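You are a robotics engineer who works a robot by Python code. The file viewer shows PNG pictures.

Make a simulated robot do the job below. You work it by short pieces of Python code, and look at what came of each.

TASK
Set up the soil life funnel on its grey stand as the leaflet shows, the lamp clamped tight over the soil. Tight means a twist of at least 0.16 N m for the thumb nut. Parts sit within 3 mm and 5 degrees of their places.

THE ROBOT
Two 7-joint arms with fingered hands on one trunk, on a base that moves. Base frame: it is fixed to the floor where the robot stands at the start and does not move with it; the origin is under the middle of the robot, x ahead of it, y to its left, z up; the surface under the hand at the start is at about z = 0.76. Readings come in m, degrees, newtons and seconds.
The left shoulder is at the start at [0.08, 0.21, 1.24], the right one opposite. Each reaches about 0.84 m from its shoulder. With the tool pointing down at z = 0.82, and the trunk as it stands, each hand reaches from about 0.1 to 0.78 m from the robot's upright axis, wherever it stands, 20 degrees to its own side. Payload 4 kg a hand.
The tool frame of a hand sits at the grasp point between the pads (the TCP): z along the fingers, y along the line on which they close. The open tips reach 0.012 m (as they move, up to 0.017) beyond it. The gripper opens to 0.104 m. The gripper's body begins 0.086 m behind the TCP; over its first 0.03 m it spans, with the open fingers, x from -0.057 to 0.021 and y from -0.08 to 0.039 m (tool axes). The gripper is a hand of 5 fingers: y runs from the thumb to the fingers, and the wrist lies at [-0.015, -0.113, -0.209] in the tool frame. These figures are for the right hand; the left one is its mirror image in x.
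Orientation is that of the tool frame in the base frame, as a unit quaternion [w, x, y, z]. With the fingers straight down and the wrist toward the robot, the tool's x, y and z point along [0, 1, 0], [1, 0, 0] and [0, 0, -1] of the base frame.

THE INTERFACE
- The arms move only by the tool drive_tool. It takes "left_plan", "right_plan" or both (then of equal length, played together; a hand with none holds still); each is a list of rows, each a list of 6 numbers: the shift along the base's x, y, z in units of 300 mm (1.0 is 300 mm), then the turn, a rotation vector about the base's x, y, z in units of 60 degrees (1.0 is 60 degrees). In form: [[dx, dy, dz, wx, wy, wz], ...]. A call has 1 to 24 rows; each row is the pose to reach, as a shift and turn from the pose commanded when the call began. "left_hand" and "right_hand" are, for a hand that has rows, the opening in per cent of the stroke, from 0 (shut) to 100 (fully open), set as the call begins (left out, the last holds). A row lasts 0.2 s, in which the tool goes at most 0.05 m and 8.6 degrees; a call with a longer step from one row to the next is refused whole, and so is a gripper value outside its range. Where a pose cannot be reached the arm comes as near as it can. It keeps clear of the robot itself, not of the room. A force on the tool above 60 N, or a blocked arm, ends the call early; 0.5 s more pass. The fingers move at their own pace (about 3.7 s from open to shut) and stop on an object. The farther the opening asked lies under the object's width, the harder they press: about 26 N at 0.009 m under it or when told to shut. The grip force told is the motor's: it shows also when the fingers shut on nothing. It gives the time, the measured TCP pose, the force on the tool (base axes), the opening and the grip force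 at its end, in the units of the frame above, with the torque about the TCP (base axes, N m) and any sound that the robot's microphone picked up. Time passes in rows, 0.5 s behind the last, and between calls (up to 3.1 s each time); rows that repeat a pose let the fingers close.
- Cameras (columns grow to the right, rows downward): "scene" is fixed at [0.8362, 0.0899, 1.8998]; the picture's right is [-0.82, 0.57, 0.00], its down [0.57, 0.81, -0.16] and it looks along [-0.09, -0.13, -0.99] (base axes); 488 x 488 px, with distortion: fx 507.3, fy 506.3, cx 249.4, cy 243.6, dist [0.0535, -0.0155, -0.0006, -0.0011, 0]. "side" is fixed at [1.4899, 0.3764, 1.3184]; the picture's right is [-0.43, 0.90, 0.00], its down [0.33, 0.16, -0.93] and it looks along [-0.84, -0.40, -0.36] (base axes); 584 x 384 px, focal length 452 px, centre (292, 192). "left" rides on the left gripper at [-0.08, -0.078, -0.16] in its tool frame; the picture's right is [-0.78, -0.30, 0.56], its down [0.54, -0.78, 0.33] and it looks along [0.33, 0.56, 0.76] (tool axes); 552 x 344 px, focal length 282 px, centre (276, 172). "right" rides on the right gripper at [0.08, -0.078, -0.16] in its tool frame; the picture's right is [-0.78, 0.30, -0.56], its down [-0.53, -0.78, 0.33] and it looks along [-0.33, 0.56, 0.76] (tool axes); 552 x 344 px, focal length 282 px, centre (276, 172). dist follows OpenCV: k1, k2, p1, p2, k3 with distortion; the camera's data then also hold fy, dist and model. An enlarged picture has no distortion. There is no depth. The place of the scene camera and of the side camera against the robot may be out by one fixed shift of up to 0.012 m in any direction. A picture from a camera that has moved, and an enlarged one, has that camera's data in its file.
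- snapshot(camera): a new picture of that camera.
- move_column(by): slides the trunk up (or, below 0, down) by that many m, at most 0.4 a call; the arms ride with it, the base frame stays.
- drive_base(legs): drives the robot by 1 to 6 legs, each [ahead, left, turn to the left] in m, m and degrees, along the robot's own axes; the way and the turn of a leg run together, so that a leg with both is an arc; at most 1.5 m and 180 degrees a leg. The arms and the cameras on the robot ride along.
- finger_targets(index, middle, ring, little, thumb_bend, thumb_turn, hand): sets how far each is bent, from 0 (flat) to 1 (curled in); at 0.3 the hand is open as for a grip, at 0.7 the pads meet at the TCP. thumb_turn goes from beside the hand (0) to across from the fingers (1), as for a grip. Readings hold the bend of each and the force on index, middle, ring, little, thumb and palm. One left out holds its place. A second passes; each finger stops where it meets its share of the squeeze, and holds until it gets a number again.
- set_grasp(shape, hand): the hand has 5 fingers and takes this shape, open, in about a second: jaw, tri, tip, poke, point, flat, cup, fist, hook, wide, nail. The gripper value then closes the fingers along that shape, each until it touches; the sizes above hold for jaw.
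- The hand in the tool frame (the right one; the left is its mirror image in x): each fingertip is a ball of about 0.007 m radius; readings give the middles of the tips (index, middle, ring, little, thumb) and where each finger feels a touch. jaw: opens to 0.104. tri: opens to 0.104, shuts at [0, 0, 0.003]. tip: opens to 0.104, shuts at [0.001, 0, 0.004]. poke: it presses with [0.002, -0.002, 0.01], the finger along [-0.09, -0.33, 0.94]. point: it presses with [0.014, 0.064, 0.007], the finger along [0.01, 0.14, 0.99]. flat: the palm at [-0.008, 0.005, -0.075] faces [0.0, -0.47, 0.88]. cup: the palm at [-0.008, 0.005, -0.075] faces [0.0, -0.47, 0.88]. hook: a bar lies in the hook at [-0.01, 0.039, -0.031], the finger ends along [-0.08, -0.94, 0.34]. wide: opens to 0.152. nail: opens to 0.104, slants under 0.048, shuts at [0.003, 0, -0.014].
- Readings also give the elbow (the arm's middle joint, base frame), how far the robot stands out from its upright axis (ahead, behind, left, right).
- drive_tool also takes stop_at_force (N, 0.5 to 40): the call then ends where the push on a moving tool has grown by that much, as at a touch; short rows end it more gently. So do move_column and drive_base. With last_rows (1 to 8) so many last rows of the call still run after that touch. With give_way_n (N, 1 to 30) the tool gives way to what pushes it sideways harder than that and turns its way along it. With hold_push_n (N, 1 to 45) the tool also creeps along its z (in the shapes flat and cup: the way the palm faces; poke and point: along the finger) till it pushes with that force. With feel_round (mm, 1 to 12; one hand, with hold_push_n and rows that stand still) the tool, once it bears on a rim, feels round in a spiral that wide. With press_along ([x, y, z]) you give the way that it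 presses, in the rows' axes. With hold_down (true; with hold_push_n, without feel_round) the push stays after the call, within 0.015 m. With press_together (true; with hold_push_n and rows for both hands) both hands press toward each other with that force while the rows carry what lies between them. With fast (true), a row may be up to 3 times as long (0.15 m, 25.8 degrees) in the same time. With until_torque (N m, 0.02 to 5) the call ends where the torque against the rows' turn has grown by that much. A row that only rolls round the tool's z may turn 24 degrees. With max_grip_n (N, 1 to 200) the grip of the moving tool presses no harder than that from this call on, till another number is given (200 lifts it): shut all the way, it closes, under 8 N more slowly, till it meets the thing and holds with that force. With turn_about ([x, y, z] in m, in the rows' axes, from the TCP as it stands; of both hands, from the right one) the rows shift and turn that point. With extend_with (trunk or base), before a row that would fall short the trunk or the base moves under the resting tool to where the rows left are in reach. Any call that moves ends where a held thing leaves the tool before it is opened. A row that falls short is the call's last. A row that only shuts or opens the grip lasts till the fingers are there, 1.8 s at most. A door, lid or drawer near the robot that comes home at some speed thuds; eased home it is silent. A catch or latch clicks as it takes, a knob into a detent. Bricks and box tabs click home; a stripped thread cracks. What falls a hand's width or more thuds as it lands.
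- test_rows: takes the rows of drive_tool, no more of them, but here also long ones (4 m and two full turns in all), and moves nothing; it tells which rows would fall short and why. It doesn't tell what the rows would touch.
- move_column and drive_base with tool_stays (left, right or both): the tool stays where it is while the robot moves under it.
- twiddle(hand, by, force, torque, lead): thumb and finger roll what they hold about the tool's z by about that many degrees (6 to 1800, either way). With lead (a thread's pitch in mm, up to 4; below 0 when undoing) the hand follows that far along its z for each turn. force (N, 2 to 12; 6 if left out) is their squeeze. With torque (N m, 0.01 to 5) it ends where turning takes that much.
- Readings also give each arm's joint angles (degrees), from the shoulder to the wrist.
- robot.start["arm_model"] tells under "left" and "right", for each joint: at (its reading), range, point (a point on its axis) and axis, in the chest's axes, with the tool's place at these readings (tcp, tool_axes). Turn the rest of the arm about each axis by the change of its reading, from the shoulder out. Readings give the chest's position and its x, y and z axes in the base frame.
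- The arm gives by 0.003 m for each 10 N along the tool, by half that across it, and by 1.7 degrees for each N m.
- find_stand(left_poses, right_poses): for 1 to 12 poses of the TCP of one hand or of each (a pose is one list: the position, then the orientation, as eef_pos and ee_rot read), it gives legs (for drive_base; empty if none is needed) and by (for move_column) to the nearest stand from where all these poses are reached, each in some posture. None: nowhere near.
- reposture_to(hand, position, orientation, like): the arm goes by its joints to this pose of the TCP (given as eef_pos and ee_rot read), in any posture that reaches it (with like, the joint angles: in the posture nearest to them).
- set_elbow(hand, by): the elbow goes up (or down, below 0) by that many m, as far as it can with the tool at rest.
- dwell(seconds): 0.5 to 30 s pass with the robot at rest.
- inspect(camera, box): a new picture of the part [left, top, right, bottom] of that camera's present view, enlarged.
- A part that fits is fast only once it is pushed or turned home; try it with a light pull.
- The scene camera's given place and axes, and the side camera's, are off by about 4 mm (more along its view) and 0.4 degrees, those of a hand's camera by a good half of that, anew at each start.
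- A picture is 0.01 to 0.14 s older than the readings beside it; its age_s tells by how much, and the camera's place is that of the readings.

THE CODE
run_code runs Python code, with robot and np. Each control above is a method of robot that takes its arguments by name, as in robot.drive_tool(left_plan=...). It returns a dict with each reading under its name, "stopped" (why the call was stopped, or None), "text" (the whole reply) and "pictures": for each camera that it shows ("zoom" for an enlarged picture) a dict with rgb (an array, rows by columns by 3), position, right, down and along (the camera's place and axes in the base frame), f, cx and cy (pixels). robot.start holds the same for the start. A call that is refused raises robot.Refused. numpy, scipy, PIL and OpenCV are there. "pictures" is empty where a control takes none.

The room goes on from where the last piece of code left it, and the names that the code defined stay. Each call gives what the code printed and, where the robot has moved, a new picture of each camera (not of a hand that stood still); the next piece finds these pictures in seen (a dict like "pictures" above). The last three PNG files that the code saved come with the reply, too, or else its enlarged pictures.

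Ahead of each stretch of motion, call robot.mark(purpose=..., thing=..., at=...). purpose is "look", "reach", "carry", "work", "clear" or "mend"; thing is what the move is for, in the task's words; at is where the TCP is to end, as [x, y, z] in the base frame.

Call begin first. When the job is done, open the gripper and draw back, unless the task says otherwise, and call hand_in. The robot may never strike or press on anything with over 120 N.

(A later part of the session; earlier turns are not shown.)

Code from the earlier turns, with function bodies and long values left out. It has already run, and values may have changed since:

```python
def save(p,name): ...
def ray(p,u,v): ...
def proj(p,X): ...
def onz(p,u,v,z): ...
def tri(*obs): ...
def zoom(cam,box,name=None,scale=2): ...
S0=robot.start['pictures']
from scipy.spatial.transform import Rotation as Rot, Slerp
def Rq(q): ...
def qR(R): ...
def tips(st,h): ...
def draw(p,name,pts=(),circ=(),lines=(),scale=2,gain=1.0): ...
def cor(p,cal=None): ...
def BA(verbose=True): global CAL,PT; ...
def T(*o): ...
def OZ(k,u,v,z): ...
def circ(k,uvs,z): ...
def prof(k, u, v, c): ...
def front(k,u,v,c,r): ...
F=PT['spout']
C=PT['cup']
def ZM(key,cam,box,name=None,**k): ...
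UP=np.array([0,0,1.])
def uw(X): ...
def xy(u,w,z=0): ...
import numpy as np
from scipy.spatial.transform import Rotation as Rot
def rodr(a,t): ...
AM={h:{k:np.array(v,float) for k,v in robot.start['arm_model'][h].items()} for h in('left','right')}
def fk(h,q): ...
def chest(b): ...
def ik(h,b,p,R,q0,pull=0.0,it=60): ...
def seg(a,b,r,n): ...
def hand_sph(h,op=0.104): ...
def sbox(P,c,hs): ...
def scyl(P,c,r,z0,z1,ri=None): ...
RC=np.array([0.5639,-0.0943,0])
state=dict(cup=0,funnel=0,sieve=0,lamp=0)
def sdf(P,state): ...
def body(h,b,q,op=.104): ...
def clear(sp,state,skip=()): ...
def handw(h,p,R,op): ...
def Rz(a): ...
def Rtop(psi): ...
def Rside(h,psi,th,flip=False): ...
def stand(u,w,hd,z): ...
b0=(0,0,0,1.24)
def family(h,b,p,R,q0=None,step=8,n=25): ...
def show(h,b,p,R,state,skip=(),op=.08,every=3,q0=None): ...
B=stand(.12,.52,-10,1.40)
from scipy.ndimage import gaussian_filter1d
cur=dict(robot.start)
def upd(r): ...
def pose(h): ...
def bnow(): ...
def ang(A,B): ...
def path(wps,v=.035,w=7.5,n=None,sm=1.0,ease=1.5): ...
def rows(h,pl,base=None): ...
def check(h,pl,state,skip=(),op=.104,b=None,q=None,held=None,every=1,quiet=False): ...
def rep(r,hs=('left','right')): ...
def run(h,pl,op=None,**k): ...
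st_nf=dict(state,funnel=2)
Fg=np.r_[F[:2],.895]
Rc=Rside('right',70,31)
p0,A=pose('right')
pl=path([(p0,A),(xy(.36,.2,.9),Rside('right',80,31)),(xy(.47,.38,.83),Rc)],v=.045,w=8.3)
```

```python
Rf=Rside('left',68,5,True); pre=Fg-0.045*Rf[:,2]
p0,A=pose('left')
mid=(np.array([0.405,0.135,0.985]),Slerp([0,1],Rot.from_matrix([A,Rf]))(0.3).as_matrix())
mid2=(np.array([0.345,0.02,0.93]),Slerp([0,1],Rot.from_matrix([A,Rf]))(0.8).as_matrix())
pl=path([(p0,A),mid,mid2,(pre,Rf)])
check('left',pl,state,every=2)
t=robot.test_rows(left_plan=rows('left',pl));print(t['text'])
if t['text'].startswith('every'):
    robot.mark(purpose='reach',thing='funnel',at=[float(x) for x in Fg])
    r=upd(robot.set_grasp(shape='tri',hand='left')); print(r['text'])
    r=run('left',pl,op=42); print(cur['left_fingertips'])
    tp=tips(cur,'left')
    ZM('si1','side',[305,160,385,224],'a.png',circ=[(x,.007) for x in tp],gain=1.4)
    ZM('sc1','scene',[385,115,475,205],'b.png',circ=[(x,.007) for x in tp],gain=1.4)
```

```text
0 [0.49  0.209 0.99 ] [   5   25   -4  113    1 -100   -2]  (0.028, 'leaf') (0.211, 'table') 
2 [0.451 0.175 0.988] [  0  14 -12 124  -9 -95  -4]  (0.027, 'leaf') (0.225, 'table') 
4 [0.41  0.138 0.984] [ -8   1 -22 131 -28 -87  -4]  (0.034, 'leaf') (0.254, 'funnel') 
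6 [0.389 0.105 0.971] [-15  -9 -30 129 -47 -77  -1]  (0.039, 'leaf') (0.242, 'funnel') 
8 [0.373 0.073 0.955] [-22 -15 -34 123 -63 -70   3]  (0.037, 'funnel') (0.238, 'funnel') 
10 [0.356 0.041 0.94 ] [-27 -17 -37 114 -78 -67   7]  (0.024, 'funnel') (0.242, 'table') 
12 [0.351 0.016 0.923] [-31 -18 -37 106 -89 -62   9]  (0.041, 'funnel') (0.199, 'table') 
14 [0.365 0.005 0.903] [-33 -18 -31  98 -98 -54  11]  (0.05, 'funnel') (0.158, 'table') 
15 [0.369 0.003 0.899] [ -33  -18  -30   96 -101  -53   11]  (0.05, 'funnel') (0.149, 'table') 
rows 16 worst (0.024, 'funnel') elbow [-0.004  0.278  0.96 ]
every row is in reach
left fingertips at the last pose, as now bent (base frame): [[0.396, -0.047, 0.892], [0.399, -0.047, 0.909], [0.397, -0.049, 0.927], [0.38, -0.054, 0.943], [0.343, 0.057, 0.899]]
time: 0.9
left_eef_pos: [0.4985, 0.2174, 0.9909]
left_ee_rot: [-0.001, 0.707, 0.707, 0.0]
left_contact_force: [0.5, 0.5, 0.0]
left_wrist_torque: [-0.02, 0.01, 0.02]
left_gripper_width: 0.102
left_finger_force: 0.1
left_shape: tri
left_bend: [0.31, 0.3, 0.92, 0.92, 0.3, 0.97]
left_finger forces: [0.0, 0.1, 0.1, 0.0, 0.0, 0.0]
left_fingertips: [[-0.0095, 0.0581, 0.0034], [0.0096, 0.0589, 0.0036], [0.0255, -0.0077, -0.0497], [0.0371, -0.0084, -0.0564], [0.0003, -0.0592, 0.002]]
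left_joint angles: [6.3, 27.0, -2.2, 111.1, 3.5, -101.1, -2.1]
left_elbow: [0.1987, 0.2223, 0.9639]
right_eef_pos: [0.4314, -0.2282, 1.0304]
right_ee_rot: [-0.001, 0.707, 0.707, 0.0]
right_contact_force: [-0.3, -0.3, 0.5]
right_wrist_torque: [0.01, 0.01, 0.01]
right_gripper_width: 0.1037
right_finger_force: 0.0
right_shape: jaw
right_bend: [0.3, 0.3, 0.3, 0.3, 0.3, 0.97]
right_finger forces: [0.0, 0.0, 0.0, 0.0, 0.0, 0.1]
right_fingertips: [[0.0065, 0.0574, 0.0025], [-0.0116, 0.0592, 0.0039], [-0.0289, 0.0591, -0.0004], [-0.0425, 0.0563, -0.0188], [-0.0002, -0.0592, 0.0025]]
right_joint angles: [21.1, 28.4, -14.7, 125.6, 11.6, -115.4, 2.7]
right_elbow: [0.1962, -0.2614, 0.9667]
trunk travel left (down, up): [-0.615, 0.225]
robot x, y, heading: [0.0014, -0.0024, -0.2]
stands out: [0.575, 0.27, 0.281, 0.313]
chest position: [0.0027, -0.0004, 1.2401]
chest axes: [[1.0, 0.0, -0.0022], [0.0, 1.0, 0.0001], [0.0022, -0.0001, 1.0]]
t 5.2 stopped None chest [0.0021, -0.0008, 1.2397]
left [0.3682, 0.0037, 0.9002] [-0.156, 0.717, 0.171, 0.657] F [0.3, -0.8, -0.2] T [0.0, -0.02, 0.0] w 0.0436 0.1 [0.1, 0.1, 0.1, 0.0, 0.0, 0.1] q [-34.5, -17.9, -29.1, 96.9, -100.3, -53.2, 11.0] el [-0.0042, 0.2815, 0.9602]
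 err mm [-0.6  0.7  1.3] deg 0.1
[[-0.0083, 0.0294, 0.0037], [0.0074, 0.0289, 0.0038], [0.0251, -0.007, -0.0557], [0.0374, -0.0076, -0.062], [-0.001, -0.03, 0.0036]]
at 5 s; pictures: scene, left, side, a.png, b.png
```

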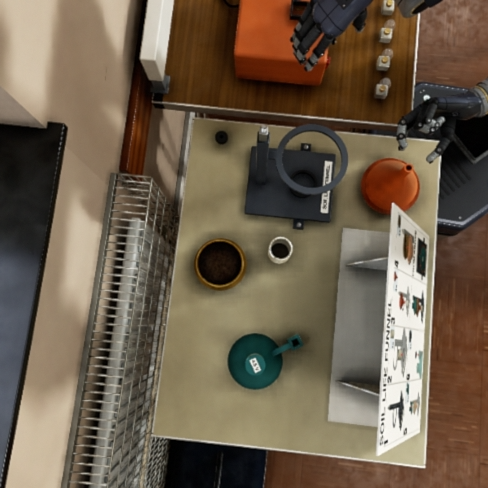

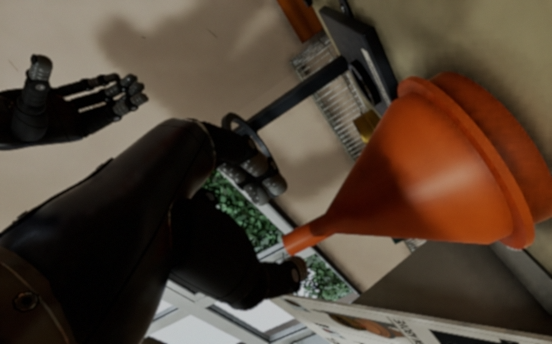

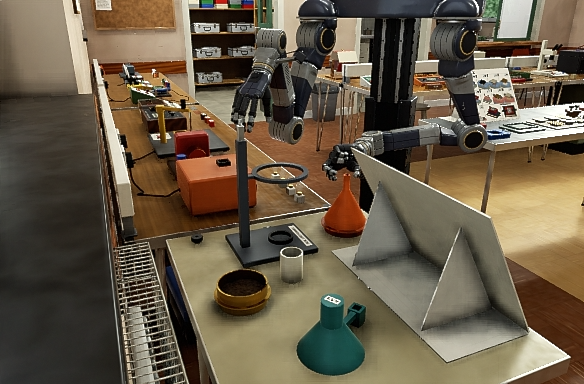

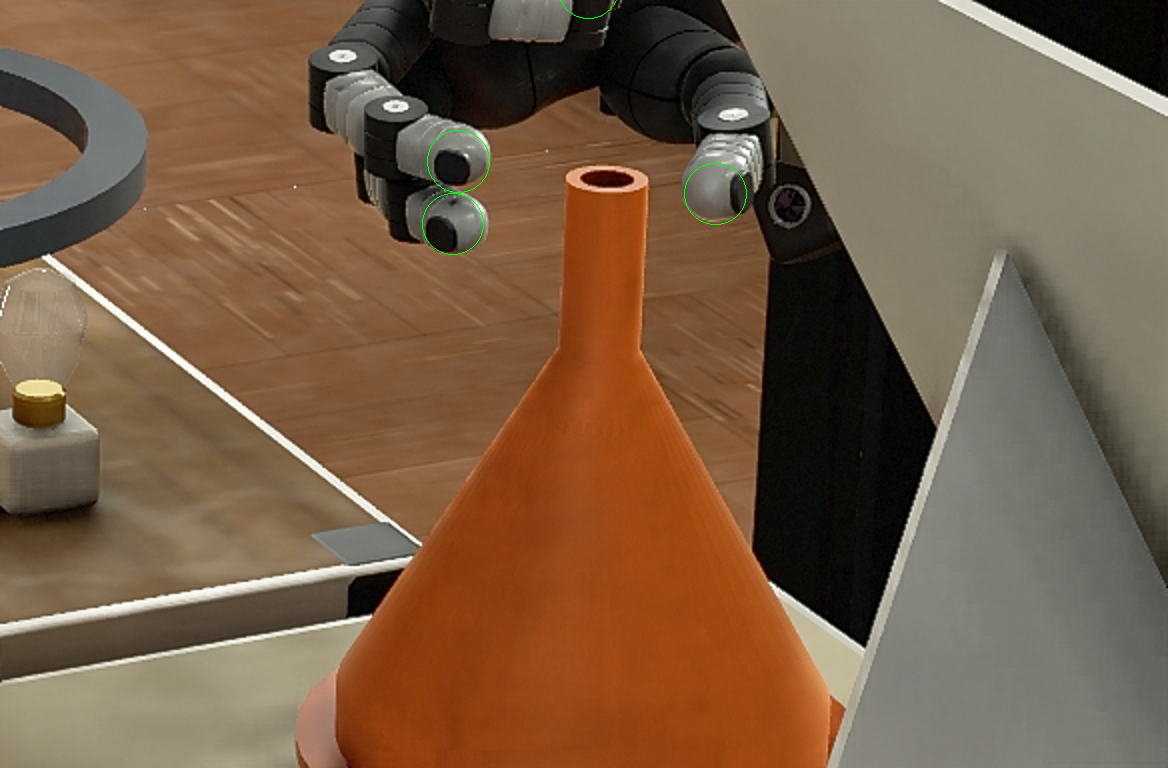

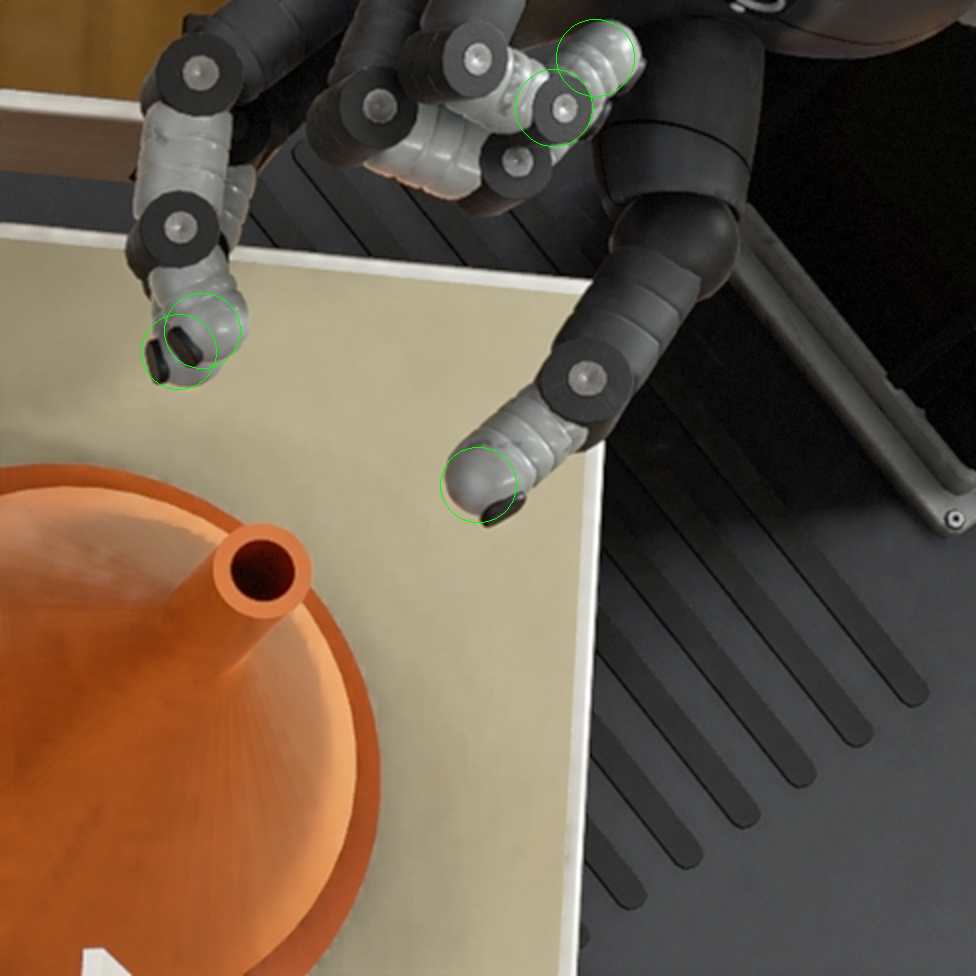

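```python
Fg=np.r_[F[:2],.897]-0.0025*Rf[:,2]
def hold(h,op,n=1,**k):
    r=upd(robot.drive_tool(**{h+'_plan':[[0]*6]*n,h+'_hand':op},**k)); rep(r,[h]); print(cur[h+'_fingertips']); return r
r=run('left',path([pose('left'),(Fg,Rf)],v=.022),op=30)
r=hold('left',0,max_grip_n=22)
print(r['text'])
ZM('sc1','scene',[370,125,451,206],'b.png',gain=1.4)
```

```text
t 6.4 stopped None chest [0.0023, -0.0008, 1.2397]
left [0.4069, 0.0216, 0.8969] [-0.156, 0.717, 0.17, 0.657] F [-0.6, 0.4, 0.4] T [-0.03, -0.02, 0.02] w 0.0308 0.1 [0.0, 0.1, 0.0, 0.1, 0.0, 0.1] q [-32.8, -17.2, -21.6, 96.7, -100.3, -44.2, 12.3] el [-0.0044, 0.2713, 0.9577]
 err mm [ 0.3 -0.5 -0.3] deg 0.02
t 8.1 stopped None chest [0.0023, -0.0008, 1.2397]
left [0.4066, 0.0216, 0.8968] [-0.156, 0.717, 0.17, 0.657] F [0.0, -0.4, -0.1] T [0.03, -0.02, -0.01] w 0.01 22.4 [10.7, 10.5, 0.1, 0.0, 21.1, 0.0] q [-32.8, -17.2, -21.7, 96.7, -100.3, -44.2, 12.3] el [-0.0044, 0.2713, 0.9577]
[[-0.0082, 0.0121, 0.0039], [0.0108, 0.0112, 0.0036], [0.0246, -0.0071, -0.0621], [0.0364, -0.0077, -0.0666], [-0.0005, -0.0125, 0.0018]]
time: 8.1
left_eef_pos: [0.4066, 0.0216, 0.8968]
left_ee_rot: [-0.156, 0.717, 0.17, 0.657]
left_contact_force: [0.0, -0.4, -0.1]
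left_mean force: [0.13, -0.33, 0.01]
left_wrist_torque: [0.03, -0.02, -0.01]
left_gripper_width: 0.01
left_finger_force: 22.4
left_shape: tri
left_bend: [0.66, 0.67, 0.99, 0.99, 0.65, 1.0]
left_finger forces: [10.7, 10.5, 0.1, 0.0, 21.1, 0.0]
left_fingertips: [[-0.0082, 0.0121, 0.0039], [0.0108, 0.0112, 0.0036], [0.0246, -0.0071, -0.0621], [0.0364, -0.0077, -0.0666], [-0.0005, -0.0125, 0.0018]]
left_touch: [[-0.0081, 0.0087, 0.0035], [0.0109, 0.0064, 0.0029], -, -, [0.0003, -0.0084, 0.0033]]
left_joint angles: [-32.8, -17.2, -21.7, 96.7, -100.3, -44.2, 12.3]
left_elbow: [-0.0044, 0.2713, 0.9577]
right_eef_pos: [0.4315, -0.2286, 1.0303]
right_ee_rot: [-0.001, 0.707, 0.707, 0.0]
right_contact_force: [-0.4, -0.8, 0.2]
right_mean force: [0.31, -0.14, -0.02]
right_wrist_torque: [0.01, 0.0, 0.0]
right_gripper_width: 0.1037
right_finger_force: 0.0
right_shape: jaw
right_bend: [0.3, 0.3, 0.3, 0.3, 0.3, 0.97]
right_finger forces: [0.1, 0.0, 0.0, 0.0, 0.1, 0.1]
right_fingertips: [[0.0065, 0.0574, 0.0025], [-0.0116, 0.0592, 0.0039], [-0.0289, 0.0591, -0.0004], [-0.0425, 0.0563, -0.0188], [-0.0002, -0.0592, 0.0025]]
right_joint angles: [21.1, 28.4, -14.8, 125.4, 11.5, -115.3, 2.7]
right_elbow: [0.1962, -0.2614, 0.9667]
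left joints allow a turn about the tool's z of: [200.0, -100.0]
trunk travel left (down, up): [-0.615, 0.225]
robot x, y, heading: [0.0014, -0.0024, -0.2]
stands out: [0.508, 0.27, 0.342, 0.313]
chest position: [0.0023, -0.0008, 1.2397]
chest axes: [[1.0, 0.0, -0.0015], [0.0, 1.0, 0.0004], [0.0015, -0.0004, 1.0]]
at 8 s; pictures: scene, left, side, b.png
```

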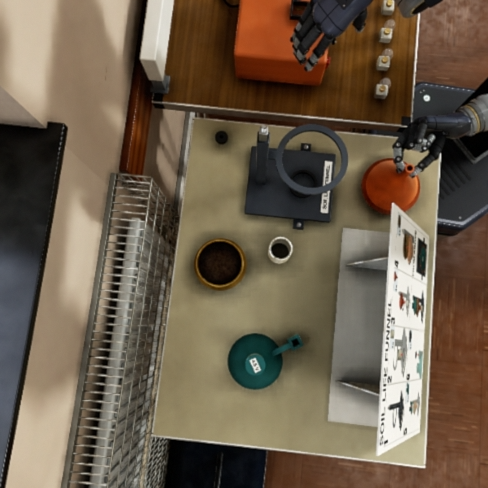

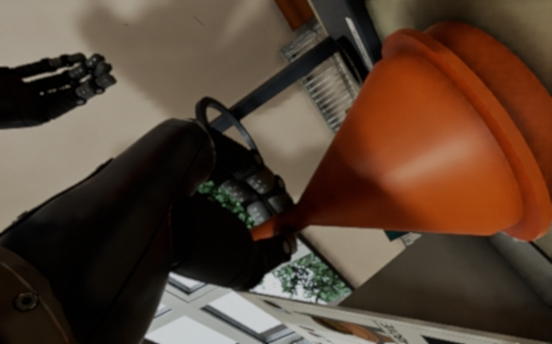

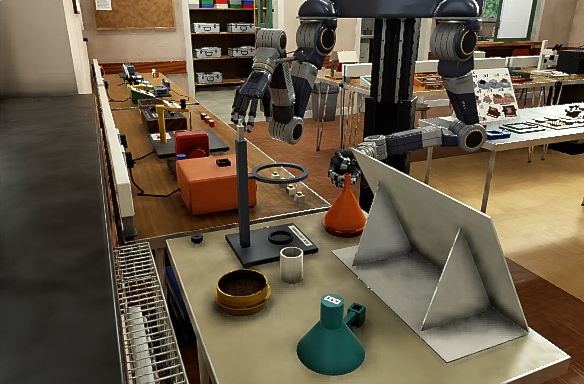

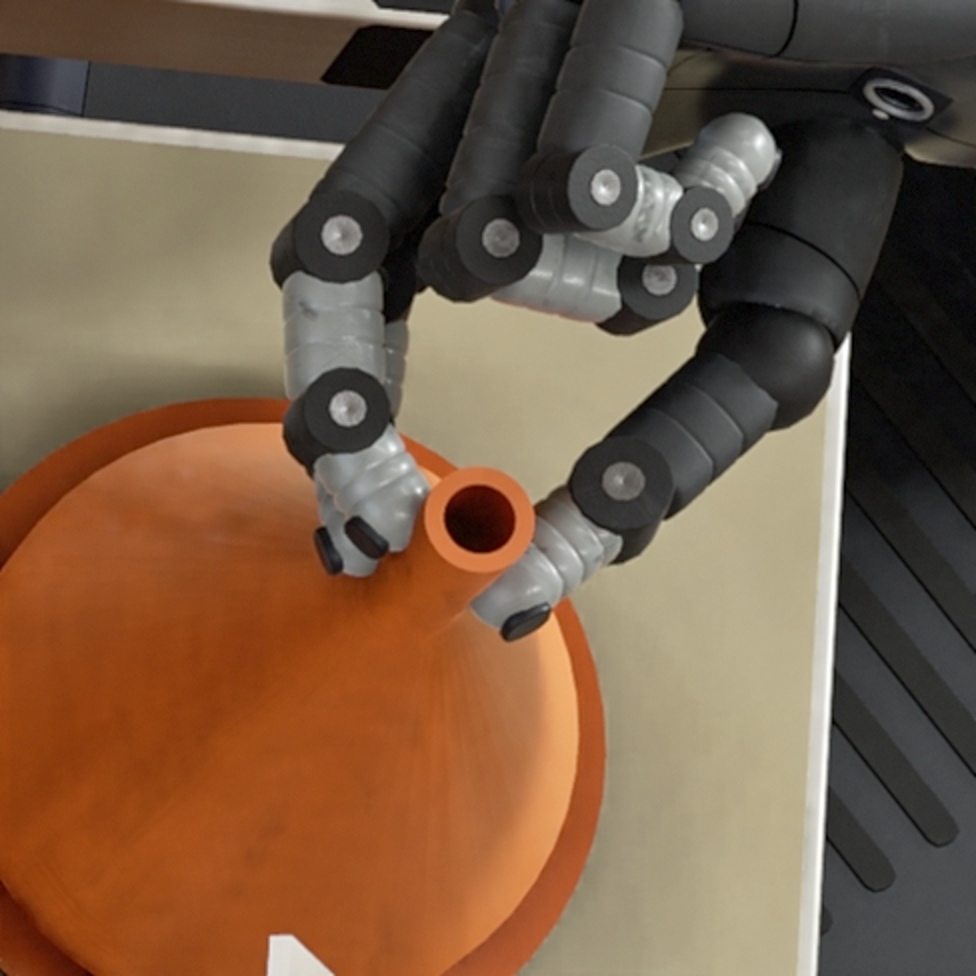

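```python
pF,RF=pose('left')
def rev_sph(c,prof_,r=.004,n=12):
    return np.array([[c[0]+(R_-r)*np.cos(a),c[1]+(R_-r)*np.sin(a),z,r] for R_,z in prof_ for a in np.linspace(0,2*np.pi,n,endpoint=False)])
fs=rev_sph(F,[(.0555,.764),(.065,.78),(.0555,.796),(.033,.835),(.009,.877),(.009,.913)],n=20)
heldF=np.c_[(fs[:,:3]-pF)@RF,fs[:,3]]
Rw=Rside('left',-48,-5)
print('funnel axis after flip',Rw@RF.T@UP)
pw=np.array([0.345,0.19,0.97])
Rm=np.stack([[0,1,0],[np.sin(np.radians(50)),0,np.cos(np.radians(50))],[np.cos(np.radians(50)),0,-np.sin(np.radians(50))]],1); Rm=Rz(-18)@Rm
def sl(A,B,t): return Slerp([0,1],Rot.from_matrix([A,B]))(t).as_matrix()
wps=[(pF,RF),(pF+[-.008,-.004,.04],sl(RF,Rm,.04)),(np.array([.36,.03,.985]),sl(RF,Rm,.45)),(np.array([.35,.10,.99]),Rm),(pw,Rw)]
pl=path(wps,w=8.3)
q=check('left',pl,st_nf,op=.015,held=heldF,every=2)
```

```text
funnel axis after flip [-0.0003 -0.0001 -1.    ]
0 [0.404 0.02  0.91 ] [-32 -17 -23  99 -97 -44   9]  (0.062, 'table') (0.155, 'table') (0.012, 'table')
2 [0.388 0.021 0.95 ] [-31 -20 -26 111 -87 -46   6]  (0.105, 'leaf') (0.21, 'table') (0.045, 'table')
4 [0.37  0.027 0.972] [-31 -23 -27 120 -80 -46  11]  (0.116, 'leaf') (0.253, 'table') (0.066, 'table')
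6 [0.359 0.04  0.986] [-30 -29 -25 128 -73 -43  19]  (0.119, 'leaf') (0.285, 'table') (0.09, 'table')
8 [0.355 0.063 0.987] [-29 -36 -17 133 -62 -33  28]  (0.114, 'leaf') (0.304, 'table') (0.112, 'ring')
10 [0.352 0.086 0.989] [-30 -42  -4 137 -46 -24  34]  (0.114, 'leaf') (0.319, 'table') (0.117, 'ring')
12 [0.35  0.106 0.989] [-40 -49  14 138 -23 -17  41]  (0.115, 'leaf') (0.326, 'leaf') (0.123, 'leaf')
14 [0.349 0.121 0.985] [-54 -58  32 135  -2  -8  52]  (0.114, 'leaf') (0.324, 'leaf') (0.122, 'leaf')
16 [0.348 0.136 0.982] [-60 -64  40 128 -30   7 104]  (0.114, 'leaf') (0.321, 'leaf') (0.124, 'leaf')
18 [0.347 0.151 0.979] [-62 -64  44 119 -24  23 115]  (0.114, 'leaf') (0.318, 'leaf') (0.126, 'leaf')
20 [0.346 0.166 0.975] [-65 -63  46 109 -16  36 123]  (0.116, 'leaf') (0.305, 'table') (0.13, 'leaf')
22 [0.345 0.181 0.972] [-69 -61  46  98  -9  48 130]  (0.119, 'leaf') (0.287, 'table') (0.135, 'leaf')
24 [0.345 0.19  0.97 ] [-71 -59  46  93  -6  55 135]  (0.121, 'leaf') (0.276, 'table') (0.138, 'leaf')
rows 25 worst (0.062, 'table') elbow [-0.019  0.455  1.097]
at 8 s; pictures: none, as the robot has not moved
```

```python
def Rpitch(hd,t): t=np.radians(t); return Rz(hd)@np.stack([[0,1,0],[np.sin(t),0,np.cos(t)],[np.cos(t),0,-np.sin(t)]],1)
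for t,hd,pw,psi in((65,-15,[.41,.16,1.05],-45),(72,-15,[.41,.16,1.03],-48)):
    Rm=Rpitch(hd,t); Rw=Rside('left',psi,-5); pw=np.array(pw)
    wps=[(pF,RF),(pF+[-.004,-.002,.04],sl(RF,Rm,.04)),(np.array([.395,.04,.99]),sl(RF,Rm,.45)),(np.array([.41,.11,1.01]),Rm),(pw,Rw)]
    pl=path(wps,w=8.5,ease=1)
    q=check('left',pl,st_nf,op=.015,held=heldF,every=2)
```

```text
0 [0.405 0.021 0.913] [-32 -17 -23 100 -96 -44   8]  (0.066, 'table') (0.159, 'table') (0.015, 'table')
2 [0.4   0.027 0.956] [-29 -17 -27 112 -79 -48   1]  (0.093, 'leaf') (0.222, 'table') (0.049, 'table')
4 [0.397 0.036 0.979] [-26 -16 -28 121 -65 -53  -1]  (0.088, 'leaf') (0.268, 'box') (0.074, 'table')
6 [0.398 0.053 0.994] [-22 -15 -26 129 -50 -56  -1]  (0.079, 'leaf') (0.29, 'leaf') (0.078, 'ring')
8 [0.403 0.076 1.   ] [-17 -14 -19 135 -30 -59  -2]  (0.071, 'leaf') (0.285, 'leaf') (0.07, 'ring')
10 [0.408 0.1   1.007] [ -9 -11 -11 138  -8 -64  -3]  (0.07, 'leaf') (0.284, 'leaf') (0.073, 'ring')
12 [0.41  0.115 1.014] [ -1  -8  -1 137  17 -70  -5]  (0.076, 'leaf') (0.29, 'leaf') (0.08, 'leaf')
14 [0.41  0.124 1.021] [  6  -6   7 134  40 -75  -5]  (0.081, 'leaf') (0.28, 'table') (0.085, 'leaf')
16 [0.41  0.132 1.028] [ 12  -4  12 127  57 -80  -2]  (0.087, 'leaf') (0.27, 'table') (0.092, 'leaf')
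18 [0.41  0.141 1.035] [ 15  -3  15 120  70 -83   2]  (0.092, 'leaf') (0.264, 'table') (0.101, 'leaf')
20 [0.41  0.149 1.041] [ 17  -3  17 112  82 -84   7]  (0.095, 'leaf') (0.263, 'table') (0.107, 'leaf')
22 [0.41  0.158 1.048] [ 18  -3  18 106  92 -84  12]  (0.098, 'leaf') (0.264, 'table') (0.114, 'leaf')
23 [0.41 0.16 1.05] [ 18  -4  17 104  94 -84  13]  (0.097, 'leaf') (0.265, 'table') (0.116, 'leaf')
rows 24 worst (0.066, 'table') elbow [0.045 0.192 0.942]
0 [0.405 0.021 0.914] [-32 -17 -23 100 -96 -44   8]  (0.067, 'table') (0.159, 'table') (0.015, 'table')
2 [0.4   0.027 0.955] [-28 -16 -28 113 -77 -50  -1]  (0.093, 'leaf') (0.225, 'table') (0.049, 'table')
4 [0.397 0.036 0.979] [-25 -13 -30 121 -62 -58  -4]  (0.087, 'leaf') (0.27, 'box') (0.074, 'table')
6 [0.398 0.053 0.994] [-21 -10 -28 129 -47 -65  -4]  (0.078, 'leaf') (0.289, 'leaf') (0.082, 'ring')
8 [0.403 0.076 1.   ] [-15  -7 -23 134 -29 -70  -3]  (0.07, 'leaf') (0.281, 'leaf') (0.074, 'ring')
10 [0.408 0.099 1.007] [ -7  -2 -15 137  -8 -78  -2]  (0.069, 'leaf') (0.276, 'table') (0.073, 'ring')
12 [0.41  0.115 1.012] [  2   1  -6 136  15 -83  -1]  (0.074, 'leaf') (0.264, 'table') (0.08, 'leaf')
14 [0.41  0.123 1.015] [ 10   1   2 132  37 -85  -2]  (0.077, 'leaf') (0.26, 'table') (0.083, 'leaf')
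16 [0.41  0.132 1.019] [ 16   1   8 125  55 -86   0]  (0.082, 'leaf') (0.258, 'table') (0.087, 'leaf')
18 [0.41  0.141 1.022] [ 19   0  11 117  69 -88   2]  (0.085, 'leaf') (0.257, 'table') (0.095, 'leaf')
20 [0.41  0.149 1.026] [ 21   0  13 108  81 -88   5]  (0.087, 'leaf') (0.257, 'table') (0.1, 'leaf')
22 [0.41  0.158 1.029] [ 22  -2  14 101  91 -88   9]  (0.086, 'leaf') (0.26, 'table') (0.105, 'leaf')
23 [0.41 0.16 1.03] [ 22  -2  14  99  94 -87  10]  (0.085, 'leaf') (0.26, 'leaf') (0.106, 'leaf')
rows 24 worst (0.067, 'table') elbow [0.054 0.194 0.941]
at 8 s; pictures: none, as the robot has not moved
```

```python
Rm=Rpitch(-15,65); Rw=Rside('left',-38,-5); pw=np.array([.41,.16,1.04])
wps=[(pF,RF),(pF+[-.004,-.002,.04],sl(RF,Rm,.04)),(np.array([.395,.04,.99]),sl(RF,Rm,.45)),(np.array([.41,.11,1.01]),Rm),(pw,Rw)]
pl=path(wps,w=8.4,ease=1,n=24)
q=check('left',pl,st_nf,op=.015,held=heldF,every=30)
robot.mark(purpose='carry',thing='funnel',at=[float(x) for x in pw])
r=run('left',pl); print(cur['left_fingertips'])
def rev_lines(c,prof_,R=np.eye(3),n=49):
    a=np.linspace(0,2*np.pi,n); return [np.array(c)+np.c_[r*np.cos(a),r*np.sin(a),0*a+z]@R.T for r,z in prof_]
p,R=pose('left'); dR=R@RF.T; fc=p+dR@(np.r_[F[:2],.76]-pF)
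FP=[(.0555,0),(.065,.018),(.065,.021),(.009,.117),(.009,.157)]
c=proj(S0['side'],fc-[0,0,.07]); ZM('si1','side',[c[0]-45,c[1]-42,c[0]+45,c[1]+42],'a.png',lines=rev_lines(fc,FP,dR),gain=1.3)
```

```text
0 [0.405 0.021 0.914] [-32 -17 -23 100 -96 -44   8]  (0.066, 'table') (0.159, 'table') (0.015, 'table')
23 [0.41 0.16 1.04] [ 18 -10  16 107  95 -75  10]  (0.097, 'leaf') (0.273, 'leaf') (0.111, 'leaf')
rows 24 worst (0.066, 'table') elbow [0.013 0.182 0.948]
t 13.7 stopped None chest [0.0025, -0.0003, 1.2397]
left [0.4107, 0.1606, 1.0393] [0.57, 0.431, 0.52, -0.467] F [0.3, 0.4, -1.6] T [-0.03, -0.01, 0.02] w 0.0107 22.4 [11.0, 10.1, 0.0, 0.1, 21.2, 0.0] q [17.4, -11.0, 16.2, 107.6, 95.4, -74.4, 9.0] el [0.0086, 0.181, 0.9503]
 err mm [ 0.7  0.6 -0.7] deg 0.48
[[-0.0066, 0.0115, 0.0038], [0.01, 0.0114, 0.0042], [0.025, -0.004, -0.0644], [0.0372, -0.0049, -0.0712], [0.0011, -0.013, 0.0022]]
at 14 s; pictures: scene, left, side, a.png
```

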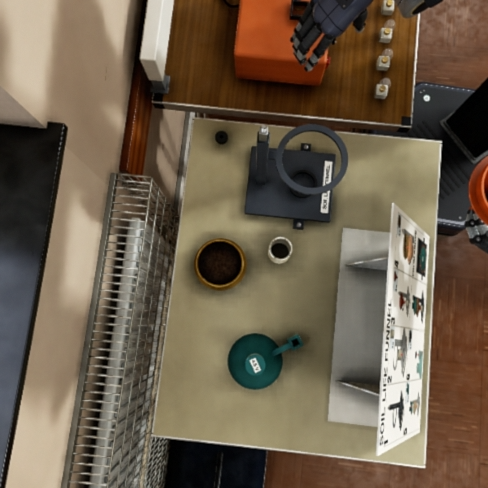

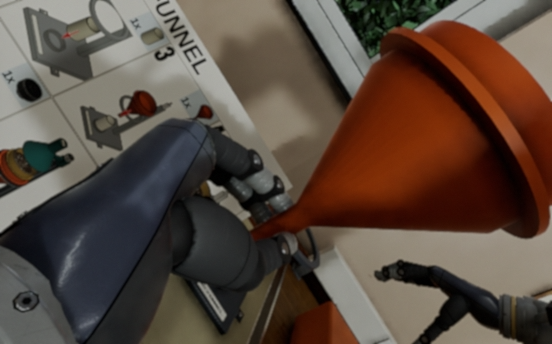

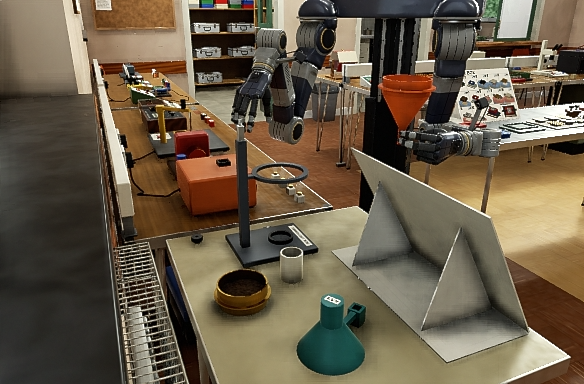

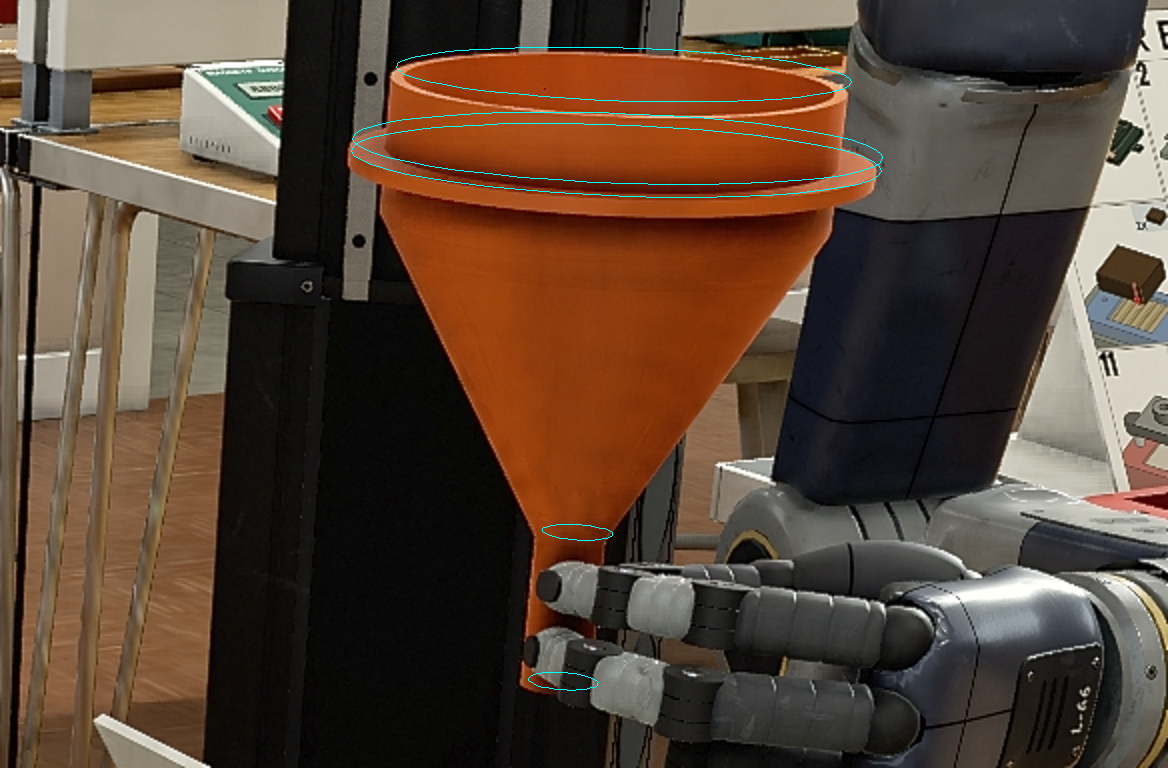

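```python
state['funnel']=2
SHAPE={'left':'tri','right':'tri'}
_hs=hand_sph
def hand_sph(h,op=.104):
    s=_hs(h,op)
    if SHAPE[h] in('tri','tip'):
        s=s.copy(); sg=1 if h=='right' else -1
        for i,x in ((2,-.028),(3,-.044)):
            s[9*i:9*i+9]=np.array(seg([sg*x,.025,-.078],[sg*x,.028,-.04],.011,4)+seg([sg*x,.028,-.04],[sg*x,-.005,-.045],.009,5))
    return s
Rc=Rside('right',69,28)
Cg=np.r_[C[:2],.806]-.003*Rc[:,2]
for th in (22,25,28,31):
    print(th,[(psi,clear(handw('right',np.r_[C[:2],.807]-.003*Rside('right',psi,th)[:,2],Rside('right',psi,th),.075),state,['cup','table','sbase']),clear(handw('right',np.r_[C[:2],.807],Rside('right',psi,th),.075),state,['cup'])[0]) for psi in (62,65,68,71)])
show('right',bnow(),Cg,Rc,state,['cup'],q0=[-30,37,0,32,100,38,-10],every=4)
pe=np.array([.47,-.04,.88])
show('right',bnow(),pe,Rc,state,q0=[-40,-10,0,100,100,38,-10],every=4)
```

```text
22 [(62, (0.028, 'leaf'), 0.005), (65, (0.03, 'ring'), 0.005), (68, (0.022, 'ring'), 0.005), (71, (0.014, 'ring'), 0.005)]
25 [(62, (0.023, 'leaf'), 0.007), (65, (0.032, 'ring'), 0.007), (68, (0.024, 'ring'), 0.007), (71, (0.017, 'ring'), 0.007)]
28 [(62, (0.018, 'leaf'), 0.01), (65, (0.029, 'leaf'), 0.01), (68, (0.028, 'ring'), 0.01), (71, (0.02, 'ring'), 0.01)]
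31 [(62, (0.013, 'leaf'), 0.013), (65, (0.024, 'leaf'), 0.013), (68, (0.032, 'ring'), 0.013), (71, (0.025, 'ring'), 0.013)]
 hand (0.009, 'sbase') n 40
     [-10  50 -88  31 160  54   7] [0.357 0.061 1.047] (0.037, 'ring')
     [-12  44 -63  31 141  50   0] [0.333 0.046 1.018] (0.042, 'ring')
     [-18  40 -38  31 124  46  -5] [0.302 0.042 0.999] (0.046, 'ring')
     [-25  37 -13  31 107  42  -8] [0.27  0.045 0.99 ] (0.048, 'ring')
     [-33  37  12  31  89  37  -9] [0.239 0.056 0.989] (0.049, 'ring')
     [-41  39  36  31  70  32  -8] [0.212 0.072 0.997] (0.049, 'ring')
     [-46  43  57  30  48  28  -3] [0.192 0.091 1.012] (0.049, 'ring')
     [-48  47  75  30  24  25   6] [0.181 0.11  1.031] (0.049, 'ring')
     [-49  51  92  30  -1  24  16] [0.178 0.129 1.052] (0.049, 'ring')
     [-48  55 107  30 -27  25  26] [0.183 0.145 1.075] (0.049, 'ring')
 hand (0.04, 'ring') n 36
     [ 67 -53 -55  97  41   7 -11] [-0.031 -0.015  1.068] (0.13, 'box')
     [ 63 -48 -57  97  65  12 -31] [-0.023 -0.036  1.049] (0.13, 'box')
     [ 53 -37 -62  97  87  24 -41] [ 0.011 -0.084  1.006] (0.13, 'box')
     [ 37 -22 -63  97 101  42 -39] [ 0.081 -0.132  0.964] (0.13, 'box')
     [ 14 -11 -51  97 109  53 -34] [ 0.143 -0.152  0.948] (0.127, 'box')
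     [-11  -8 -32  97 112  58 -32] [ 0.172 -0.157  0.945] (0.11, 'box')
     [-35  -7 -11  97 114  61 -31] [ 0.19  -0.158  0.944] (0.098, 'box')
     [-58  -6  10  96 116  64 -29] [ 0.205 -0.158  0.944] (0.088, 'box')
     [-82  -8  31  96 118  66 -28] [ 0.222 -0.158  0.945] (0.08, 'box')
at 14 s; pictures: none, as the robot has not moved
```

```python
Rc=Rside('right',67,28); Cg=np.r_[C[:2],.8105]-.003*Rc[:,2]
def fkw(h,q,b=None):
    c,Rc_=chest(b or bnow()); x,R,_,_=fk(h,q); U_,_,Vt=np.linalg.svd(Rc_@R); return c+Rc_@x,U_@Vt
q0=np.array(cur['right_joint angles'])
pe=np.array([.45,-.05,.885])
qe,e=ik('right',bnow(),pe,Rc,[10,-11,-45,100,109,55,-34]);print(qe)
wp=[pose('right')]+[fkw('right',q0+(qe-q0)*t) for t in np.linspace(.1,.9,9)]+[(pe,Rc)]
pl=path(wp,w=8.3); check('right',pl,state,op=.09)
print()
pl=path([pose('right'),(pe,Rc)],w=8.3); check('right',pl,state,op=.09)
```

```text
[  7.8735 -14.9634 -46.5568  99.7046 105.9037  55.4644 -33.1032]
0 [ 0.438 -0.217  1.031] [  20   27  -15  125   13 -112    2]  (0.09, 'ring') (0.082, 'box') 
1 [ 0.451 -0.193  1.032] [  19   26  -15  124   16 -106    1]  (0.077, 'ring') (0.078, 'box') 
2 [ 0.466 -0.163  1.033] [ 17  24 -15 123  20 -99  -1]  (0.073, 'ring') (0.075, 'box') 
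3 [ 0.476 -0.131  1.037] [ 16  22 -15 122  24 -91  -3]  (0.081, 'ring') (0.071, 'box') 
4 [ 0.484 -0.098  1.043] [ 14  19 -16 121  29 -83  -5]  (0.078, 'ring') (0.069, 'box') 
5 [ 0.488 -0.065  1.052] [ 13  17 -16 120  34 -75  -7]  (0.076, 'ring') (0.068, 'box') 
6 [ 0.49  -0.034  1.064] [ 11  15 -16 118  38 -67  -9]  (0.083, 'ring') (0.068, 'box') 
7 [ 0.49  -0.008  1.077] [  9  13 -17 117  43 -58 -11]  (0.088, 'leaf') (0.07, 'box') 
8 [0.49  0.013 1.092] [  7  10 -18 115  49 -49 -13]  (0.081, 'leaf') (0.073, 'box') 
9 [0.49  0.027 1.105] [  5   8 -18 114  54 -39 -14]  (0.072, 'leaf') (0.076, 'box') 
10 [0.492 0.034 1.115] [  4   6 -19 113  59 -30 -16]  (0.069, 'leaf') (0.081, 'box') 
11 [0.495 0.035 1.12 ] [  2   3 -20 111  63 -20 -17]  (0.068, 'leaf') (0.086, 'box') 
12 [0.5   0.031 1.119] [  1   1 -21 110  68 -11 -18]  (0.065, 'leaf') (0.091, 'box') 
13 [0.505 0.023 1.111] [  0  -1 -23 108  65  -2 -12]  (0.059, 'leaf') (0.096, 'box') 
14 [0.509 0.013 1.095] [  2  -3 -28 107  81   7 -25]  (0.05, 'leaf') (0.102, 'box') 
15 [0.511 0.001 1.072] [  1  -5 -30 106  85  16 -26]  (0.043, 'leaf') (0.107, 'box') 
16 [ 0.51  -0.01   1.045] [  0  -6 -32 105  89  24 -27]  (0.044, 'leaf') (0.112, 'box') 
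17 [ 0.505 -0.02   1.013] [  0  -8 -34 104  93  32 -28]  (0.018, 'ring') (0.118, 'box') 
18 [ 0.497 -0.029  0.981] [  0  -9 -36 103  97  39 -29]  (0.008, 'ring') (0.122, 'box') 
19 [ 0.484 -0.036  0.951] [  0 -11 -37 102 100  45 -31]  (-0.011, 'ring') (0.127, 'box') 
20 [ 0.469 -0.043  0.921] [  0 -12 -39 101 104  51 -32]  (0.008, 'ring') (0.131, 'box') 
21 [ 0.456 -0.048  0.897] [  0 -13 -41 100 106  56 -32]  (0.036, 'ring') (0.134, 'box') 
22 [ 0.45  -0.05   0.885] [  1 -13 -42 100 108  58 -32]  (0.051, 'ring') (0.134, 'box') 
rows 23 worst (-0.011, 'ring') elbow [-0.003 -0.223  0.951]

0 [ 0.432 -0.222  1.025] [  20   26  -15  126   10 -112    5]  (0.094, 'ring') (0.078, 'box') 
1 [ 0.433 -0.209  1.015] [  19   20  -15  128    8 -107   10]  (0.083, 'ring') (0.069, 'box') 
2 [ 0.435 -0.194  1.002] [ 17  13 -15 129   5 -98  17]  (0.069, 'ring') (0.068, 'box') 
3 [ 0.437 -0.178  0.99 ] [ 15   6 -16 130   1 -89  24]  (0.055, 'ring') (0.081, 'box') 
4 [ 0.438 -0.163  0.977] [ 13  -1 -18 130  -4 -79  33]  (0.042, 'ring') (0.102, 'box') 
5 [ 0.44  -0.147  0.964] [ 11  -8 -20 129 -10 -70  43]  (0.03, 'ring') (0.125, 'box') 
6 [ 0.442 -0.131  0.951] [ 10 -13 -23 127 -18 -60  55]  (0.021, 'ring') (0.139, 'table') 
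7 [ 0.443 -0.116  0.939] [ 10 -17 -27 124 -28 -53  70]  (0.015, 'ring') (0.149, 'table') 
8 [ 0.445 -0.1    0.926] [ 11 -20 -33 119 -40 -47  87]  (0.016, 'ring') (0.157, 'table') 
9 [ 0.446 -0.084  0.913] [ 14 -21 -39 114 -53 -45 105]  (0.023, 'ring') (0.163, 'table') 
10 [ 0.448 -0.069  0.9  ] [ 17 -22 -45 108 -66 -45 124]  (0.034, 'ring') (0.147, 'box') 
11 [ 0.449 -0.056  0.89 ] [ 19 -20 -51 103 -75 -48 138]  (0.045, 'ring') (0.139, 'box') 
12 [ 0.45  -0.05   0.885] [ 20 -19 -54 100 -78 -50 145]  (0.051, 'ring') (0.137, 'box') 
rows 13 worst (0.015, 'ring') elbow [-0.029 -0.187  0.96 ]
at 14 s; pictures: none, as the robot has not moved
```

```python
def simq(h,pl,q=None,b=None):
    b=b or bnow(); q=np.array(cur[h+'_joint angles'] if q is None else q,float)
    for p,R in pl: q,e=ik(h,b,p,R,q)
    return q
ah=Rc[:,2].copy(); ah[2]=0; ah/=np.linalg.norm(ah)
Cpre=Cg-.05*ah+[0,0,.015]
p0,A=pose('right')
plA=path([(p0,A),(np.array([.42,-.07,.89]),sl(A,Rc,.85)),(np.array([.52,-.04,.85]),Rc),(Cpre,Rc)],w=8.3)
q=check('right',plA,state,op=.08,every=2)
Sg=np.r_[RC[:2],.8105+.0145]-.003*Rc[:,2]
q=check('right',path([(Cpre,Rc),(Cg,Rc),(Cg+[0,0,.035],Rc),(Sg+[0,0,.02],Rc),(Sg,Rc)],sm=0),state,['cup'],op=.075,q=q)
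print(robot.test_rows(right_plan=rows('right',plA+[(Cg,Rc)]))['text'])
print()
Rs_=fkw('right',[5,-25,-22,112,60,0,-18]);print(Rs_[0])
plB=path([(p0,A),(np.array([.42,-.05,.98]),Rs_[1]),(np.array([.45,-.04,.88]),sl(Rs_[1],Rc,.85)),(np.array([.52,-.04,.85]),Rc),(Cpre,Rc)],w=8.5,v=.045,sm=.5)
q=check('right',plB,state,op=.08,every=2)
```

```text
0 [ 0.431 -0.221  1.024] [  20   25  -15  126   10 -112    5]  (0.095, 'ring') (0.077, 'box') 
2 [ 0.429 -0.191  0.997] [ 17  11 -16 131   4 -97  17]  (0.069, 'ring') (0.071, 'box') 
4 [ 0.426 -0.157  0.967] [ 13  -7 -19 132  -6 -75  34]  (0.045, 'ring') (0.122, 'box') 
6 [ 0.424 -0.123  0.937] [ 11 -20 -26 127 -23 -54  59]  (0.034, 'ring') (0.16, 'table') 
8 [ 0.421 -0.089  0.907] [ 18 -29 -38 118 -50 -38  93]  (0.045, 'ring') (0.167, 'box') 
10 [ 0.453 -0.06   0.877] [ 33 -27 -53 102 -74 -35 126]  (0.046, 'ring') (0.128, 'box') 
12 [ 0.513 -0.043  0.854] [ 55 -12 -83  86 -75 -46 145]  (0.044, 'ring') (0.102, 'box') 
14 [ 0.577 -0.032  0.84 ] [  95  -21 -110   72  -86  -35  148]  (0.034, 'sbase') (0.099, 'box') 
16 [ 0.636 -0.024  0.829] [ 105  -38  -95   60 -119  -20  159] E (0.024, 'sbase') (0.088, 'ring') 
17 [ 0.649 -0.022  0.827] [ 105  -45  -84   58 -140  -14  170] E (0.021, 'sbase') (0.082, 'leaf') 
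rows 18 worst (0.021, 'sbase') elbow [ 0.116 -0.001  1.028]
0 [ 0.66  -0.017  0.823] [ 105  -51  -73   58 -150  -10  170] E (0.018, 'sbase') (0.08, 'leaf') 
1 [ 0.682 -0.006  0.816] [ 105  -40  -93   51 -131  -19  170] E (0.011, 'sbase') (0.074, 'leaf') 
2 [ 0.694 -0.     0.83 ] [ 105  -42  -94   57 -132  -19  170] E (0.028, 'ring') (0.07, 'leaf') 
3 [ 0.681 -0.009  0.847] [ 105  -64  -54   58 -159    2  156] E (0.012, 'ring') (0.074, 'leaf') 
4 [ 0.655 -0.028  0.847] [ 105  -37  -98   62 -106  -20  148] E (0.012, 'ring') (0.083, 'ring') 
5 [ 0.629 -0.047  0.847] [ 105  -40  -90   66 -115  -15  150] E (0.015, 'ring') (0.066, 'ring') 
6 [ 0.603 -0.066  0.847] [  99  -40  -82   72 -112  -11  145]  (0.023, 'ring') (0.08, 'ring') 
7 [ 0.577 -0.085  0.846] [  93  -42  -72   79 -109   -5  141]  (0.029, 'post') (0.099, 'box') 
8 [ 0.562 -0.095  0.839] [  90  -40  -68   81 -108   -4  142]  (0.034, 'sbase') (0.084, 'box') 
9 [ 0.562 -0.095  0.826] [  88  -35  -72   78 -107   -9  147]  (0.021, 'sbase') (0.072, 'box') 
rows 10 worst (0.011, 'sbase') elbow [ 0.054 -0.035  0.997]
every row is in reach
right fingertips at the last pose, as now bent (base frame): [[0.724, -0.051, 0.817], [0.718, -0.055, 0.802], [0.707, -0.06, 0.789], [0.685, -0.068, 0.784], [0.67, 0.053, 0.812]]

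[ 0.4442 -0.0311  0.9733]
0 [ 0.431 -0.22   1.028] [  21   25  -14  127   12 -112    4]  (0.096, 'ring') (0.078, 'box') 
2 [ 0.428 -0.181  1.017] [ 19  10 -12 133  15 -94  10]  (0.077, 'ring') (0.072, 'box') 
4 [ 0.426 -0.137  1.005] [ 18 -10 -13 135  18 -66  11]  (0.06, 'ring') (0.135, 'table') 
6 [ 0.423 -0.094  0.992] [ 14 -27 -15 129  27 -33   7]  (0.047, 'ring') (0.188, 'table') 
8 [ 0.421 -0.051  0.978] [ -3 -30 -14 117  44   1   0]  (0.04, 'ring') (0.135, 'box') 
10 [ 0.434 -0.045  0.935] [ 28 -36 -38 109  43   6  -4]  (0.02, 'ring') (0.122, 'box') 
12 [ 0.447 -0.041  0.892] [ 50 -44 -50 100  44  11  -8]  (0.04, 'ring') (0.12, 'box') 
14 [ 0.513 -0.04   0.853] [ 76 -46 -63  85  45  12 -12]  (0.046, 'ring') (0.109, 'box') 
16 [ 0.598 -0.029  0.836] [ 99 -43 -81  67  43  15 -12]  (0.03, 'sbase') (0.098, 'ring') 
17 [ 0.632 -0.024  0.83 ] [105 -41 -90  62  52  17 -17] E (0.024, 'sbase') (0.081, 'ring') 
18 [ 0.649 -0.022  0.827] [105 -54 -68  60  24   5 -10] E (0.021, 'sbase') (0.086, 'leaf') 
rows 19 worst (0.02, 'ring') elbow [0.126 0.032 1.068]
at 14 s; pictures: scene, side
```

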